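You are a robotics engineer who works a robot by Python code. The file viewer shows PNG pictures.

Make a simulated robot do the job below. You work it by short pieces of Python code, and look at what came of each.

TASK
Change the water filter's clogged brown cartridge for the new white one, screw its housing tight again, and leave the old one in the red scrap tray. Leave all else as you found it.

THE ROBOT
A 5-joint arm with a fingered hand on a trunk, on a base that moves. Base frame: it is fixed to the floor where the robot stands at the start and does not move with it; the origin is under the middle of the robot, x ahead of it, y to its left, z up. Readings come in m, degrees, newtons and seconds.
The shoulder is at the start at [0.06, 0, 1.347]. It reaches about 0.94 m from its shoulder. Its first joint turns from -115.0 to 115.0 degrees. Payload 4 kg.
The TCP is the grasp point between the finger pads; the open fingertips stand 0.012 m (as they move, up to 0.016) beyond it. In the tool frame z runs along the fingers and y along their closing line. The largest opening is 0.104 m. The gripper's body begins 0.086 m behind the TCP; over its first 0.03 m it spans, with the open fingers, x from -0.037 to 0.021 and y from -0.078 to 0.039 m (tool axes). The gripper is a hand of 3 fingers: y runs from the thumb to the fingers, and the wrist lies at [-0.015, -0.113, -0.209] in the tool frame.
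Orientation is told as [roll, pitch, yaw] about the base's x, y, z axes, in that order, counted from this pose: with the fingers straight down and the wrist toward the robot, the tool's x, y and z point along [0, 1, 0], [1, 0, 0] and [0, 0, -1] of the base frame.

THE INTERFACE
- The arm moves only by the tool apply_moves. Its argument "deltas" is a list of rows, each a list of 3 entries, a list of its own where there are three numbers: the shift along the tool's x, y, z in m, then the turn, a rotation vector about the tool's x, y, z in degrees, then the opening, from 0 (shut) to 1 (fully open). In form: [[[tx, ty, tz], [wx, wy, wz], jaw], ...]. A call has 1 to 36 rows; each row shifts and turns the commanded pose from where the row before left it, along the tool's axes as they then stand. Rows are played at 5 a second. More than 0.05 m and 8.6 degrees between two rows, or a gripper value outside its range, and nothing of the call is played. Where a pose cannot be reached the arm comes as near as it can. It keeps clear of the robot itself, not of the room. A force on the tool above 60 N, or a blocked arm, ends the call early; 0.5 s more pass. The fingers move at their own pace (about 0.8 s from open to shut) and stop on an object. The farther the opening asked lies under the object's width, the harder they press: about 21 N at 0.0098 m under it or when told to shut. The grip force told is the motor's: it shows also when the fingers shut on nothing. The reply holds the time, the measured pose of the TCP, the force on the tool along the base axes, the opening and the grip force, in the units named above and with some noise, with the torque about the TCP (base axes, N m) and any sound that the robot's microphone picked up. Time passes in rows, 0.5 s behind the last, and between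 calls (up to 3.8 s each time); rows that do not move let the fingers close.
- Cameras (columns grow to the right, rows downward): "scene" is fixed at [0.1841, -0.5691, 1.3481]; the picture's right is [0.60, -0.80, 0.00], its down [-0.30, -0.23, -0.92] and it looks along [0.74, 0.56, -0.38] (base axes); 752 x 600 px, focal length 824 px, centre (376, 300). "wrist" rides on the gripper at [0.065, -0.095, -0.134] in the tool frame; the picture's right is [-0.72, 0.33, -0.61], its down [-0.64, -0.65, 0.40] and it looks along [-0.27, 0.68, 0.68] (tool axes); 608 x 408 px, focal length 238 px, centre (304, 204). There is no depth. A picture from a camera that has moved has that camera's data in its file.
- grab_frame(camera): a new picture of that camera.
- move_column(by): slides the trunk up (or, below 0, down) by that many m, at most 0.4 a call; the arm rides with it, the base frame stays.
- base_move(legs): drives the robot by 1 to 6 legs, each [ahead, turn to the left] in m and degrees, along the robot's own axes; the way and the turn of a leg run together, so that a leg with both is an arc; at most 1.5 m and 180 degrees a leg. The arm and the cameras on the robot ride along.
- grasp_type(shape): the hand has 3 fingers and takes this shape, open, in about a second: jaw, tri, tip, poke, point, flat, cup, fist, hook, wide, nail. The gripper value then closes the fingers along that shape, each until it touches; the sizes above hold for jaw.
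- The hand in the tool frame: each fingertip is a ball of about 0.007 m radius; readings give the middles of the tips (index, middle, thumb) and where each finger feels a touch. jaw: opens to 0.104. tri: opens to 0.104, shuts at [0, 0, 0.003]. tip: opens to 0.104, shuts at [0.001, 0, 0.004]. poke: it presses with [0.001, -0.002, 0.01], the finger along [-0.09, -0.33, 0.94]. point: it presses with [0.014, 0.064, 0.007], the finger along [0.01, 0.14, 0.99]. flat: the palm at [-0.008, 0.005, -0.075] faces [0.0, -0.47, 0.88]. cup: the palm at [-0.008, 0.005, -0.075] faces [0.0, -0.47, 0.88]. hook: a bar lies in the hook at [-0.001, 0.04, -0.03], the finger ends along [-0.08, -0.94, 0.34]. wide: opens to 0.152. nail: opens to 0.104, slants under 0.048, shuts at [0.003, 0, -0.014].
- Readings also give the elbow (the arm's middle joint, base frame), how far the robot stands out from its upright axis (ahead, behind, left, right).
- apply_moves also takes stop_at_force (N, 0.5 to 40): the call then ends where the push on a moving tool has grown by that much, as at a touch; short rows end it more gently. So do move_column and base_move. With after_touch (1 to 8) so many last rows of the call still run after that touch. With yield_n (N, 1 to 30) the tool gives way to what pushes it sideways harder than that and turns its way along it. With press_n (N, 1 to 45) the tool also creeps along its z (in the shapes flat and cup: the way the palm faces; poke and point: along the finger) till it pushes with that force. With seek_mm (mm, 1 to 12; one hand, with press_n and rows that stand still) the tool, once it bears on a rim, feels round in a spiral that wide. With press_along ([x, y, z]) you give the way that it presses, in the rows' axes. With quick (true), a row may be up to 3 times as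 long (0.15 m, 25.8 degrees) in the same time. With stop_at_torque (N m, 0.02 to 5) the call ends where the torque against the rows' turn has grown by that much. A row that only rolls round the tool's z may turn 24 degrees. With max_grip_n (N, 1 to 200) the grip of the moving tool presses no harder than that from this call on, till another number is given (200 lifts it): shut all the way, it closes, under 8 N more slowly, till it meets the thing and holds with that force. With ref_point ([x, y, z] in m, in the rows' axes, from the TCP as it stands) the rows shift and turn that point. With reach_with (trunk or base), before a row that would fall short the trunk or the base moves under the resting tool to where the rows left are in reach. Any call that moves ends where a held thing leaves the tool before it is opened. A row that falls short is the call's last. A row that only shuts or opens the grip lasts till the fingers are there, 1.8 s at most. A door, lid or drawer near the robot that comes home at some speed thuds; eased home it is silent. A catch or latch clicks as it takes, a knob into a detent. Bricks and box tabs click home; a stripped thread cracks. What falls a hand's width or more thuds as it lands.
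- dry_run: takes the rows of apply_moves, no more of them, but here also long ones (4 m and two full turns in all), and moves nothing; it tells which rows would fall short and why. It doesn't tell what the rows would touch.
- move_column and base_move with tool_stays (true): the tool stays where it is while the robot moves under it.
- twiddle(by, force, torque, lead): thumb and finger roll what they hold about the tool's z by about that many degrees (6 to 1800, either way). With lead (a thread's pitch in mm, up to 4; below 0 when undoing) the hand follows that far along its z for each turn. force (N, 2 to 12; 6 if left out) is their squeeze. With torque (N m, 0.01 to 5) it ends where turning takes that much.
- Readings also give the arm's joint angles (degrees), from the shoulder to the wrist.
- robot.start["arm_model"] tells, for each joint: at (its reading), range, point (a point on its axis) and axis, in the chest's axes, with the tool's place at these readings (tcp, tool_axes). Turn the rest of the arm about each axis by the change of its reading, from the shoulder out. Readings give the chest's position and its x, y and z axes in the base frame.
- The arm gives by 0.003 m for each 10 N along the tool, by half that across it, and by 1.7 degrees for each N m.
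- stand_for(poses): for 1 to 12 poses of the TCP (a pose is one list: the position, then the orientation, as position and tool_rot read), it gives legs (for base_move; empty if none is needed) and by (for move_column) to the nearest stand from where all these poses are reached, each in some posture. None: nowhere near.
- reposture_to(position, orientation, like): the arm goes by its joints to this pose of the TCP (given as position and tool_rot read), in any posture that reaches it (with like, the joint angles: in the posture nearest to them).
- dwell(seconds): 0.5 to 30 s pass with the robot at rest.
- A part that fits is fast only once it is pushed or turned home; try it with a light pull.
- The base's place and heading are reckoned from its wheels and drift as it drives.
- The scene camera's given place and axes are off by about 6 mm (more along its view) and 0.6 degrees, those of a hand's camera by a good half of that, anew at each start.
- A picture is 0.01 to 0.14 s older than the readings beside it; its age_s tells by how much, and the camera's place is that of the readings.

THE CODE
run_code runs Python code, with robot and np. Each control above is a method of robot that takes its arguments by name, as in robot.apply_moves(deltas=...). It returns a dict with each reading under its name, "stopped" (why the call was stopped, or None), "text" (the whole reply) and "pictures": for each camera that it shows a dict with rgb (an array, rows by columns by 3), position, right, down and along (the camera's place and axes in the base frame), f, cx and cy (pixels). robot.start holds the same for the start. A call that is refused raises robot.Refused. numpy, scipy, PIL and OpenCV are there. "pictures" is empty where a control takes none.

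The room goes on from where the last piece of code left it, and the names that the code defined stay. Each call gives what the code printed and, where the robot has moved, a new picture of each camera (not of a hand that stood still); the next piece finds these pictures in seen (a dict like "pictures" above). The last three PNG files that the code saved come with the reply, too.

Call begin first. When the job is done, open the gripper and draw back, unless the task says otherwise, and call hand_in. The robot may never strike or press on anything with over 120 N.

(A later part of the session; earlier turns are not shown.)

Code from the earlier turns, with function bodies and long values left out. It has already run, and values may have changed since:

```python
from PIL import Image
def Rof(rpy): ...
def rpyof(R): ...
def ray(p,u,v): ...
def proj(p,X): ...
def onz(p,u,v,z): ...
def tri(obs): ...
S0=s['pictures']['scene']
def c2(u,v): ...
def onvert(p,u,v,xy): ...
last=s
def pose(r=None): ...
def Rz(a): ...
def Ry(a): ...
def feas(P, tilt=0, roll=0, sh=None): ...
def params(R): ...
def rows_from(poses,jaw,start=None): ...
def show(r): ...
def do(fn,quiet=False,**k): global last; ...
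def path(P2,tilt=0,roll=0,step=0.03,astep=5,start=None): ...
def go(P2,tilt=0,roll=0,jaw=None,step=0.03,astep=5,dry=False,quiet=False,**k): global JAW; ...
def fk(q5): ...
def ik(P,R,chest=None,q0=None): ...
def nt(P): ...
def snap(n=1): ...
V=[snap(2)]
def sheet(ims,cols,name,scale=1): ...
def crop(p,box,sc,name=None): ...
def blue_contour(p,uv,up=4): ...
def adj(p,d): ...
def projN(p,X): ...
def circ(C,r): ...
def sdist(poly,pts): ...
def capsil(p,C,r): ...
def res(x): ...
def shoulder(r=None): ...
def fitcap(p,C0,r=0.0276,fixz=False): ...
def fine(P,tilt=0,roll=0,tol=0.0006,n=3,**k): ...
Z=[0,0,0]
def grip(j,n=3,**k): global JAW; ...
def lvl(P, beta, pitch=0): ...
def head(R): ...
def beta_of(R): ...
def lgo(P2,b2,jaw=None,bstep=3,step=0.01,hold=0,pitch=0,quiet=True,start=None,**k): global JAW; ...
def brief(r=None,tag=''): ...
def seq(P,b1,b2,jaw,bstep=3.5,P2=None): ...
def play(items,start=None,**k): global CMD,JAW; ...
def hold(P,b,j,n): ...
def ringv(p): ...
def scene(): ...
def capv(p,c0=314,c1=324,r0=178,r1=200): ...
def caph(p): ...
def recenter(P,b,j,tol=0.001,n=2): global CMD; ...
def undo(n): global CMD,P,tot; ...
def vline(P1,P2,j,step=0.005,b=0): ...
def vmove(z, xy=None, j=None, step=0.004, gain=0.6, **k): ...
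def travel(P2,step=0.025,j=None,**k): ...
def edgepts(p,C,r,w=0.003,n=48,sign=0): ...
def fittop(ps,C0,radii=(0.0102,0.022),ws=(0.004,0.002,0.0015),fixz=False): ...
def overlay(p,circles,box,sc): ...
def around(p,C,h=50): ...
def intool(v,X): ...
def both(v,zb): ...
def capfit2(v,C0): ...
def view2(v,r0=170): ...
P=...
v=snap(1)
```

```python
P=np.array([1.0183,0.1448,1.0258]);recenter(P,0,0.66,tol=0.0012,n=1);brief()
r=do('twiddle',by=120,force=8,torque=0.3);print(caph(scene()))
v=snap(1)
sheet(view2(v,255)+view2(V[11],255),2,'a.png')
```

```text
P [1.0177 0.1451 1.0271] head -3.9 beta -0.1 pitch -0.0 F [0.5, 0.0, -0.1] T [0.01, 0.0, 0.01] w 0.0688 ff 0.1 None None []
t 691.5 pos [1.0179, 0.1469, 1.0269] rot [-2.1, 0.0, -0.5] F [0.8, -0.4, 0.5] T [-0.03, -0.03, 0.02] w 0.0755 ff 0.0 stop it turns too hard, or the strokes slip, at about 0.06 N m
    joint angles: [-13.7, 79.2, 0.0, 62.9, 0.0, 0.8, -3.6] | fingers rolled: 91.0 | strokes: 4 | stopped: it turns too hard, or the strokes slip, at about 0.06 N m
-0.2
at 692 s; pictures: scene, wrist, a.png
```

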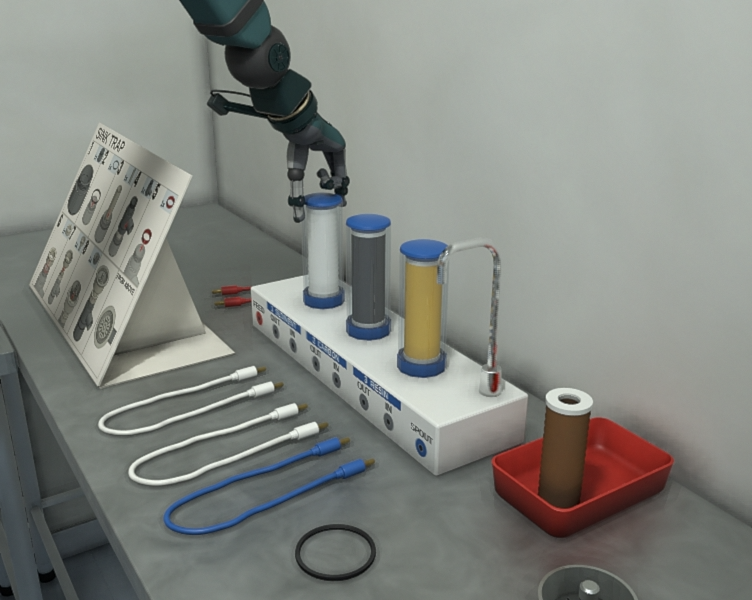

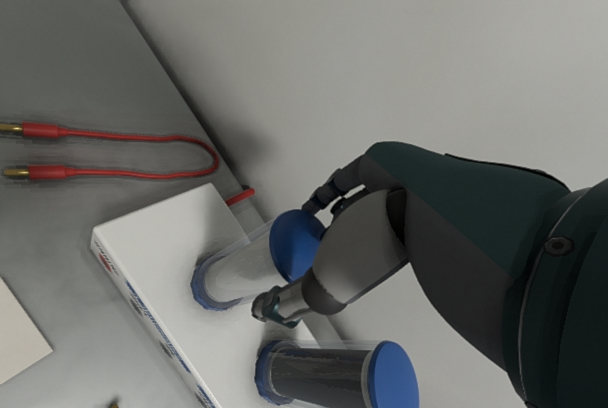

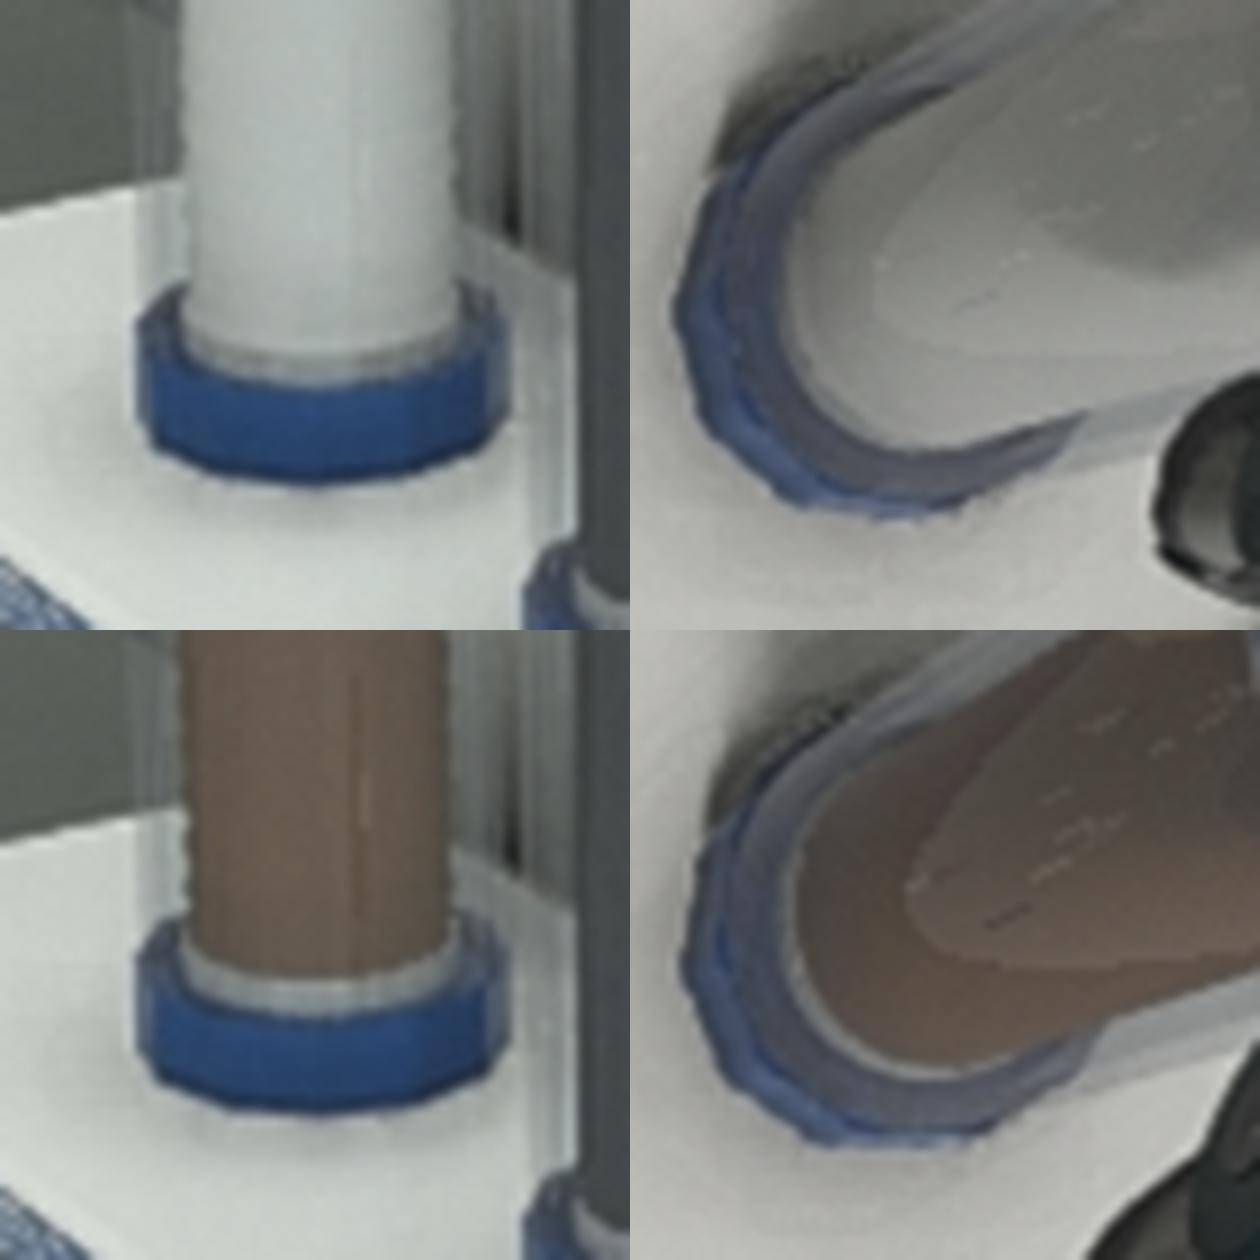

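```python
P=np.array([1.0183,0.1448,1.0258]);CMD=None
b0=beta_of(pose()[1])
play(seq(P,b0,-6,0.7)+hold(P,-6,0.7,2));recenter(P,-6,0.7);brief()
play(hold(P,-6,0.58,2)+hold(P,-6,0.0,3),max_grip_n=200);brief()
s0=scene()
def tz(n=3): return np.mean([do('dwell',quiet=True,seconds=0.5)['torque'][2] for _ in range(n)])
b=-6
while b<8:
    b+=1
    play(hold(P,b,0.0,2));T=last['torque'][2];brief()
    if abs(T)>0.48 or last['stopped']: break
print(tz());s1=scene()
sheet([crop(x,(288,255,358,325),9) for x in (s0,s1)],2,'a.png')
```

```text
P [1.0178 0.1453 1.0251] head 4.8 beta -6.2 pitch -0.0 F [-0.24, 0.35, 0.1] T [0.03, 0.02, 0.01] w 0.0755 ff 0.1 None None []
 P [1.0178 0.1451 1.0245] head 4.9 beta -6.1 pitch -0.1 F [-0.06, 0.12, -0.09] T [0.03, 0.07, 0.08] w 0.0463 ff 21.2 [[0.0003, 0.026, 0.0047], None, [-0.0006, -0.0285, 0.0027]] None []
 P [1.0178 0.1453 1.0248] head 3.7 beta -5.2 pitch -0.1 F [0.9, 0.8, -2.2] T [0.02, 0.01, 0.08] w 0.0463 ff 20.7 [[0.0003, 0.0258, 0.0041], None, [-0.0011, -0.029, 0.0029]] None []
 P [1.018  0.1456 1.0249] head 2.3 beta -4.2 pitch -0.2 F [-1.2, 0.4, -1.7] T [0.01, -0.05, 0.18] w 0.0457 ff 21.2 [[-0.0003, 0.0259, 0.0045], None, [-0.0026, -0.0298, 0.0033]] None []
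 P [1.0187 0.1469 1.025 ] head 1.1 beta -3.5 pitch -0.2 F [-2.7, 1.4, -2.1] T [0.0, -0.03, 0.24] w 0.0454 ff 20.7 [[-0.0002, 0.0263, 0.0034], None, [-0.0018, -0.03, 0.003]] None []
 P [1.0188 0.1471 1.025 ] head -0.1 beta -2.5 pitch -0.4 F [-3.1, 0.2, -1.9] T [0.04, -0.03, 0.35] w 0.0454 ff 21.3 [[0.0001, 0.0261, 0.0034], None, [-0.0028, -0.0304, 0.0031]] None []
 P [1.0191 0.1469 1.0249] head -1.7 beta -1.3 pitch -0.1 F [-3.3, -2.8, -2.2] T [0.01, -0.04, 0.41] w 0.0449 ff 21.0 [[0.0005, 0.0266, 0.0053], None, [-0.0043, -0.0301, 0.003]] None []
 P [1.0191 0.1474 1.0248] head -2.9 beta -0.5 pitch -0.1 F [-0.3, -3.3, -4.0] T [-0.01, -0.07, 0.5] w 0.0445 ff 20.7 [[-0.0006, 0.0256, 0.0041], None, [-0.0036, -0.0307, 0.0033]] None []
0.6033333333333334
at 701 s; pictures: scene, wrist, a.png
```

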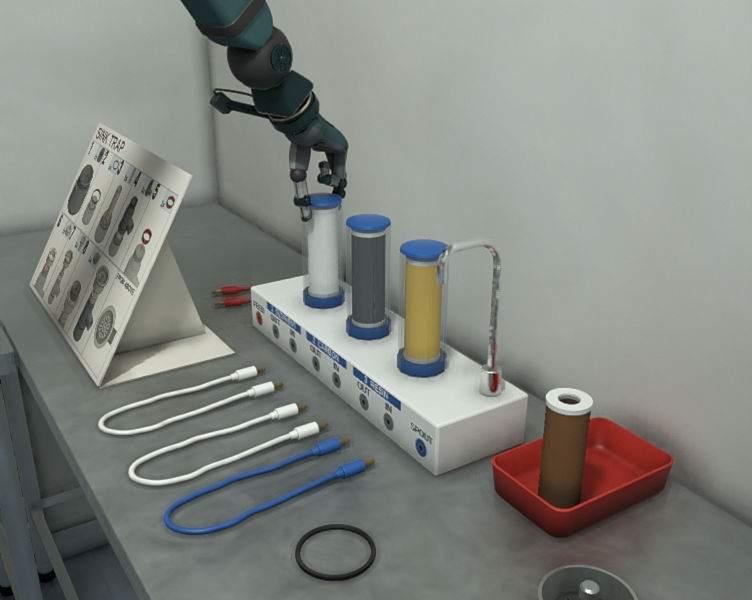

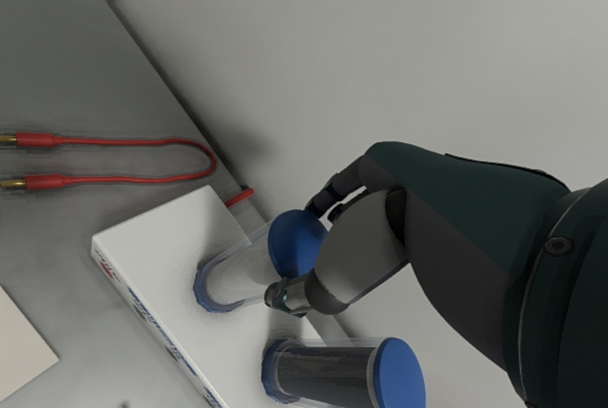

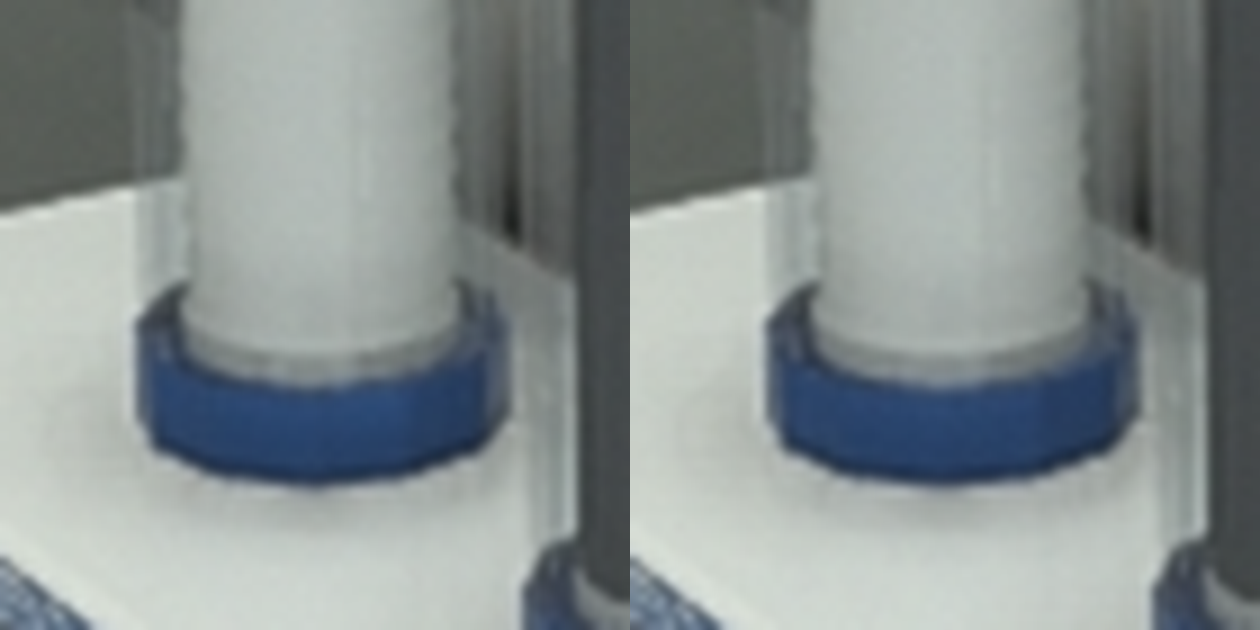

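```python
do('apply_moves',quiet=True,deltas=[[Z,Z,j] for j in (0.4,0.46,0.52,0.58,0.66,0.74,0.74)]);JAW=0.74;brief()
vmove(1.10,gain=0,step=0.008)
do('grasp_type',shape='jaw');JAW=1.0
travel([0.95,0.08,1.17])
f1=snap(1)
travel([0.72,-0.05,1.2],step=0.03)
f2=snap(1);print(caph(f2['s']))
sheet([crop(S0,(285,180,405,345),5),crop(f2['s'],(285,180,405,345),5)],2,'a.png')
d=np.abs(f2['s']['rgb'].astype(int)-S0['rgb'].astype(int)).max(2)
sheet([np.dstack([np.clip(d*3,0,255).astype(np.uint8)]*3)],1,'b.png')
Image.fromarray(f1['w']['rgb']).resize((1216,816),Image.LANCZOS).save('c.png')
```

```text
P [1.0186 0.1481 1.0245] head -3.1 beta -0.3 pitch -0.4 F [-0.4, -2.45, -0.11] T [-0.04, 0.01, -0.01] w 0.0761 ff 0.0 None None []
 P [1.0185 0.1472 1.1015] head -3.7 beta 0.0 pitch 0.0 F [-0.02, -0.11, -0.02] T [-0.02, -0.01, -0.01] w 0.0761 ff 0.1 None None []
t 708.1 pos [1.0187, 0.1473, 1.1015] rot [0.1, 0.0, -3.6] F [-0.2, 0.3, -0.4] T [0.0, -0.01, -0.01] w 0.0951 ff 0.1 stop None
    joint angles: [-13.4, 68.5, 0.0, 70.8, 0.0, 3.7, 0.0]
 P [0.9493 0.0783 1.1681] head -9.8 beta -0.2 pitch 0.3 F [-0.09, 0.43, -0.1] T [-0.02, 0.0, 0.0] w 0.1032 ff 0.0 None None []
 P [ 0.7206 -0.0499  1.2001] head -31.3 beta 0.2 pitch 0.2 F [-0.62, -0.16, -0.07] T [-0.02, -0.01, 0.02] w 0.1032 ff 0.1 None None []
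-0.04
at 715 s; pictures: scene, wrist, a.png, b.png, c.png
```

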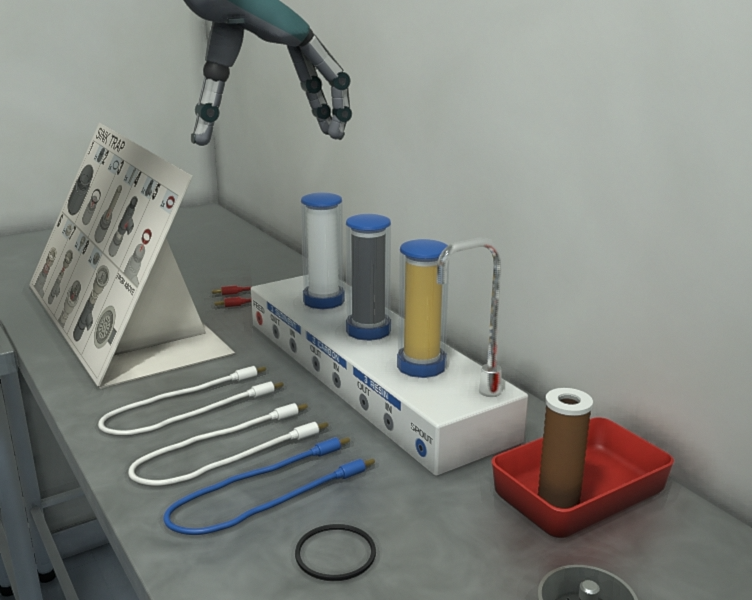

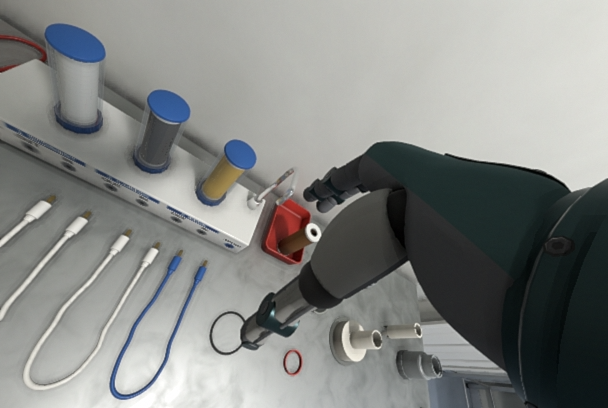

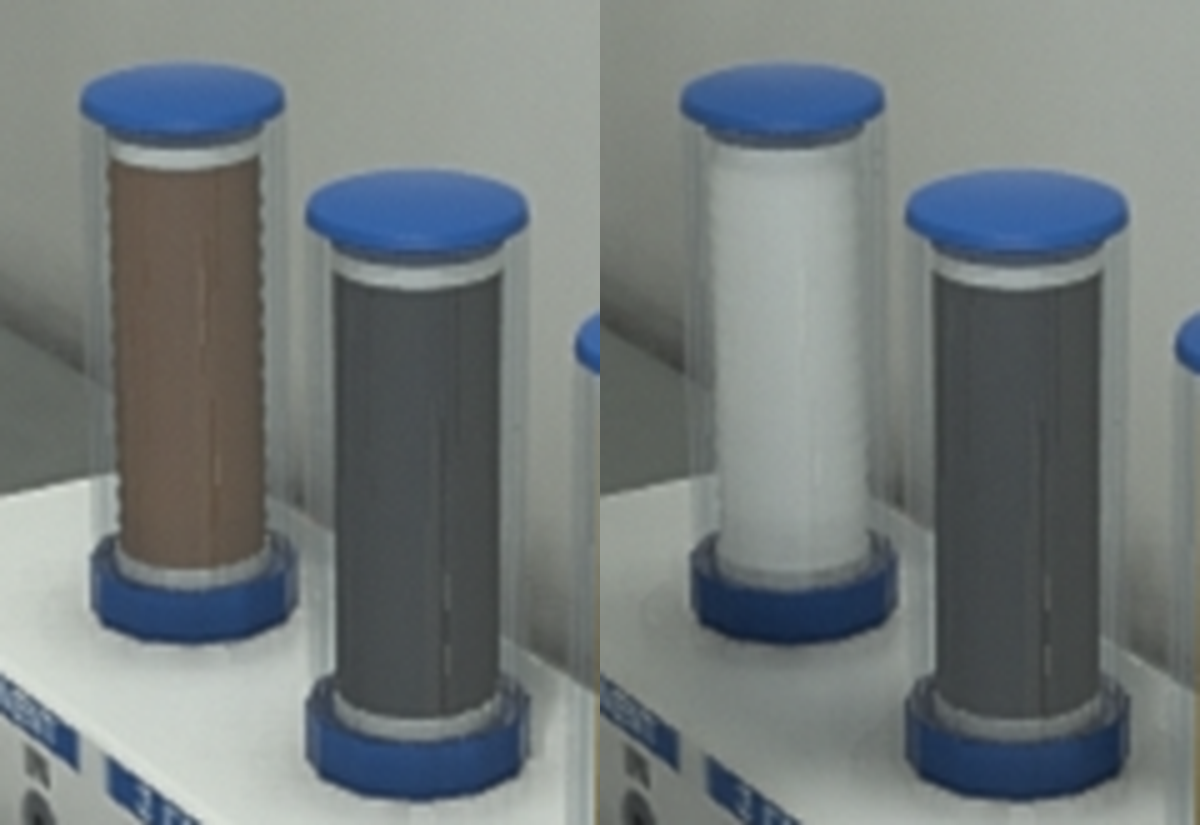

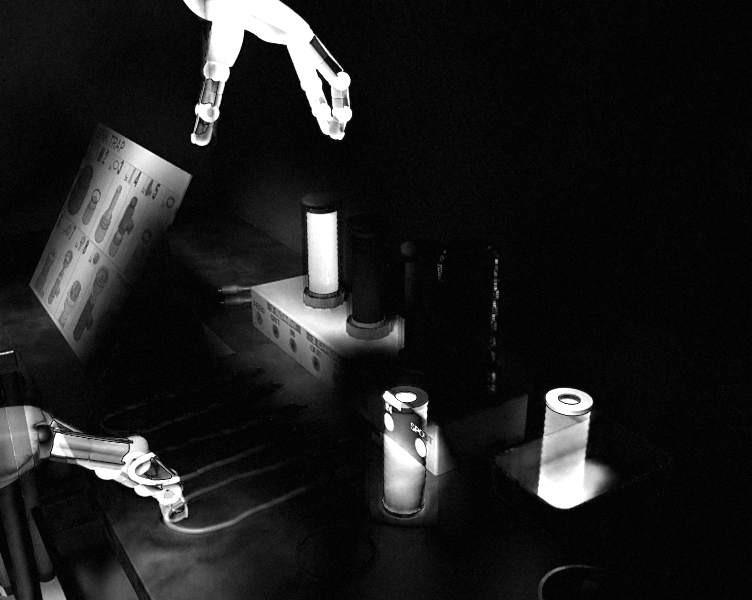

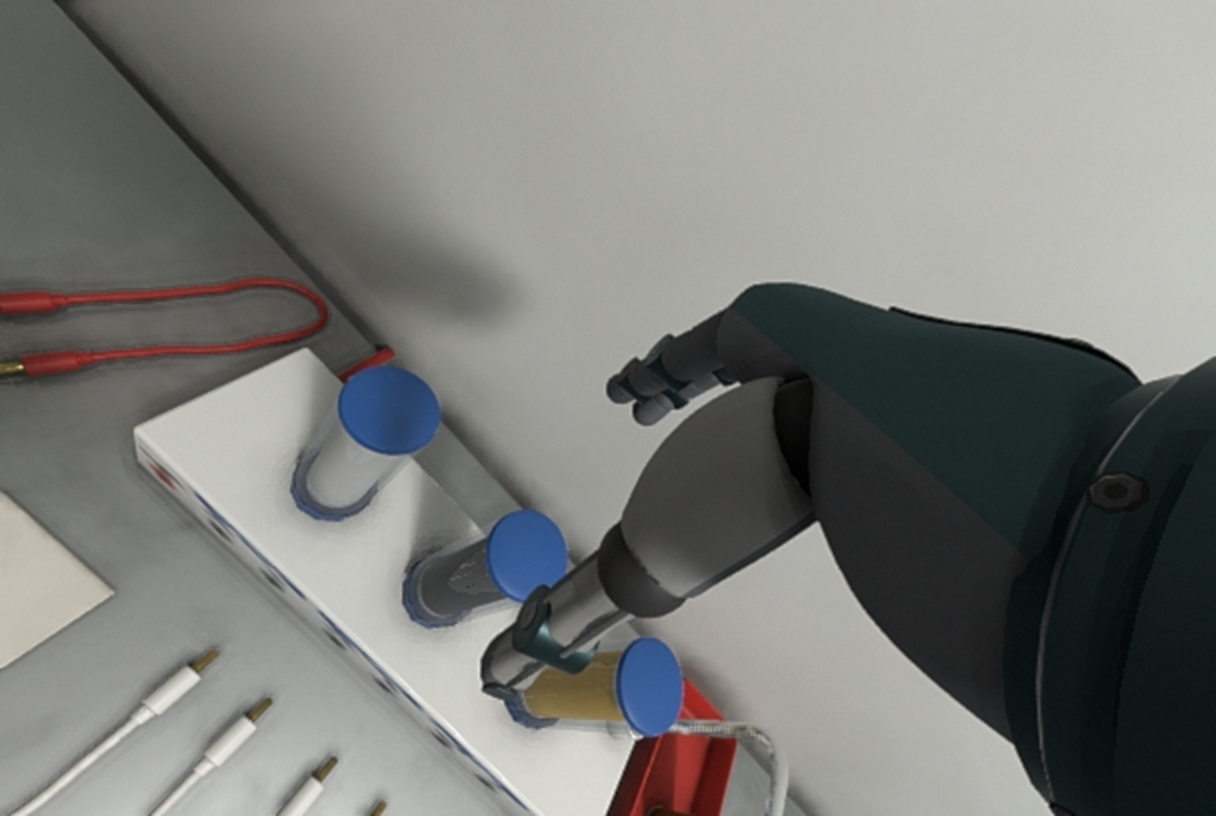

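Request:
hand_in()

```text
Handed in.
```

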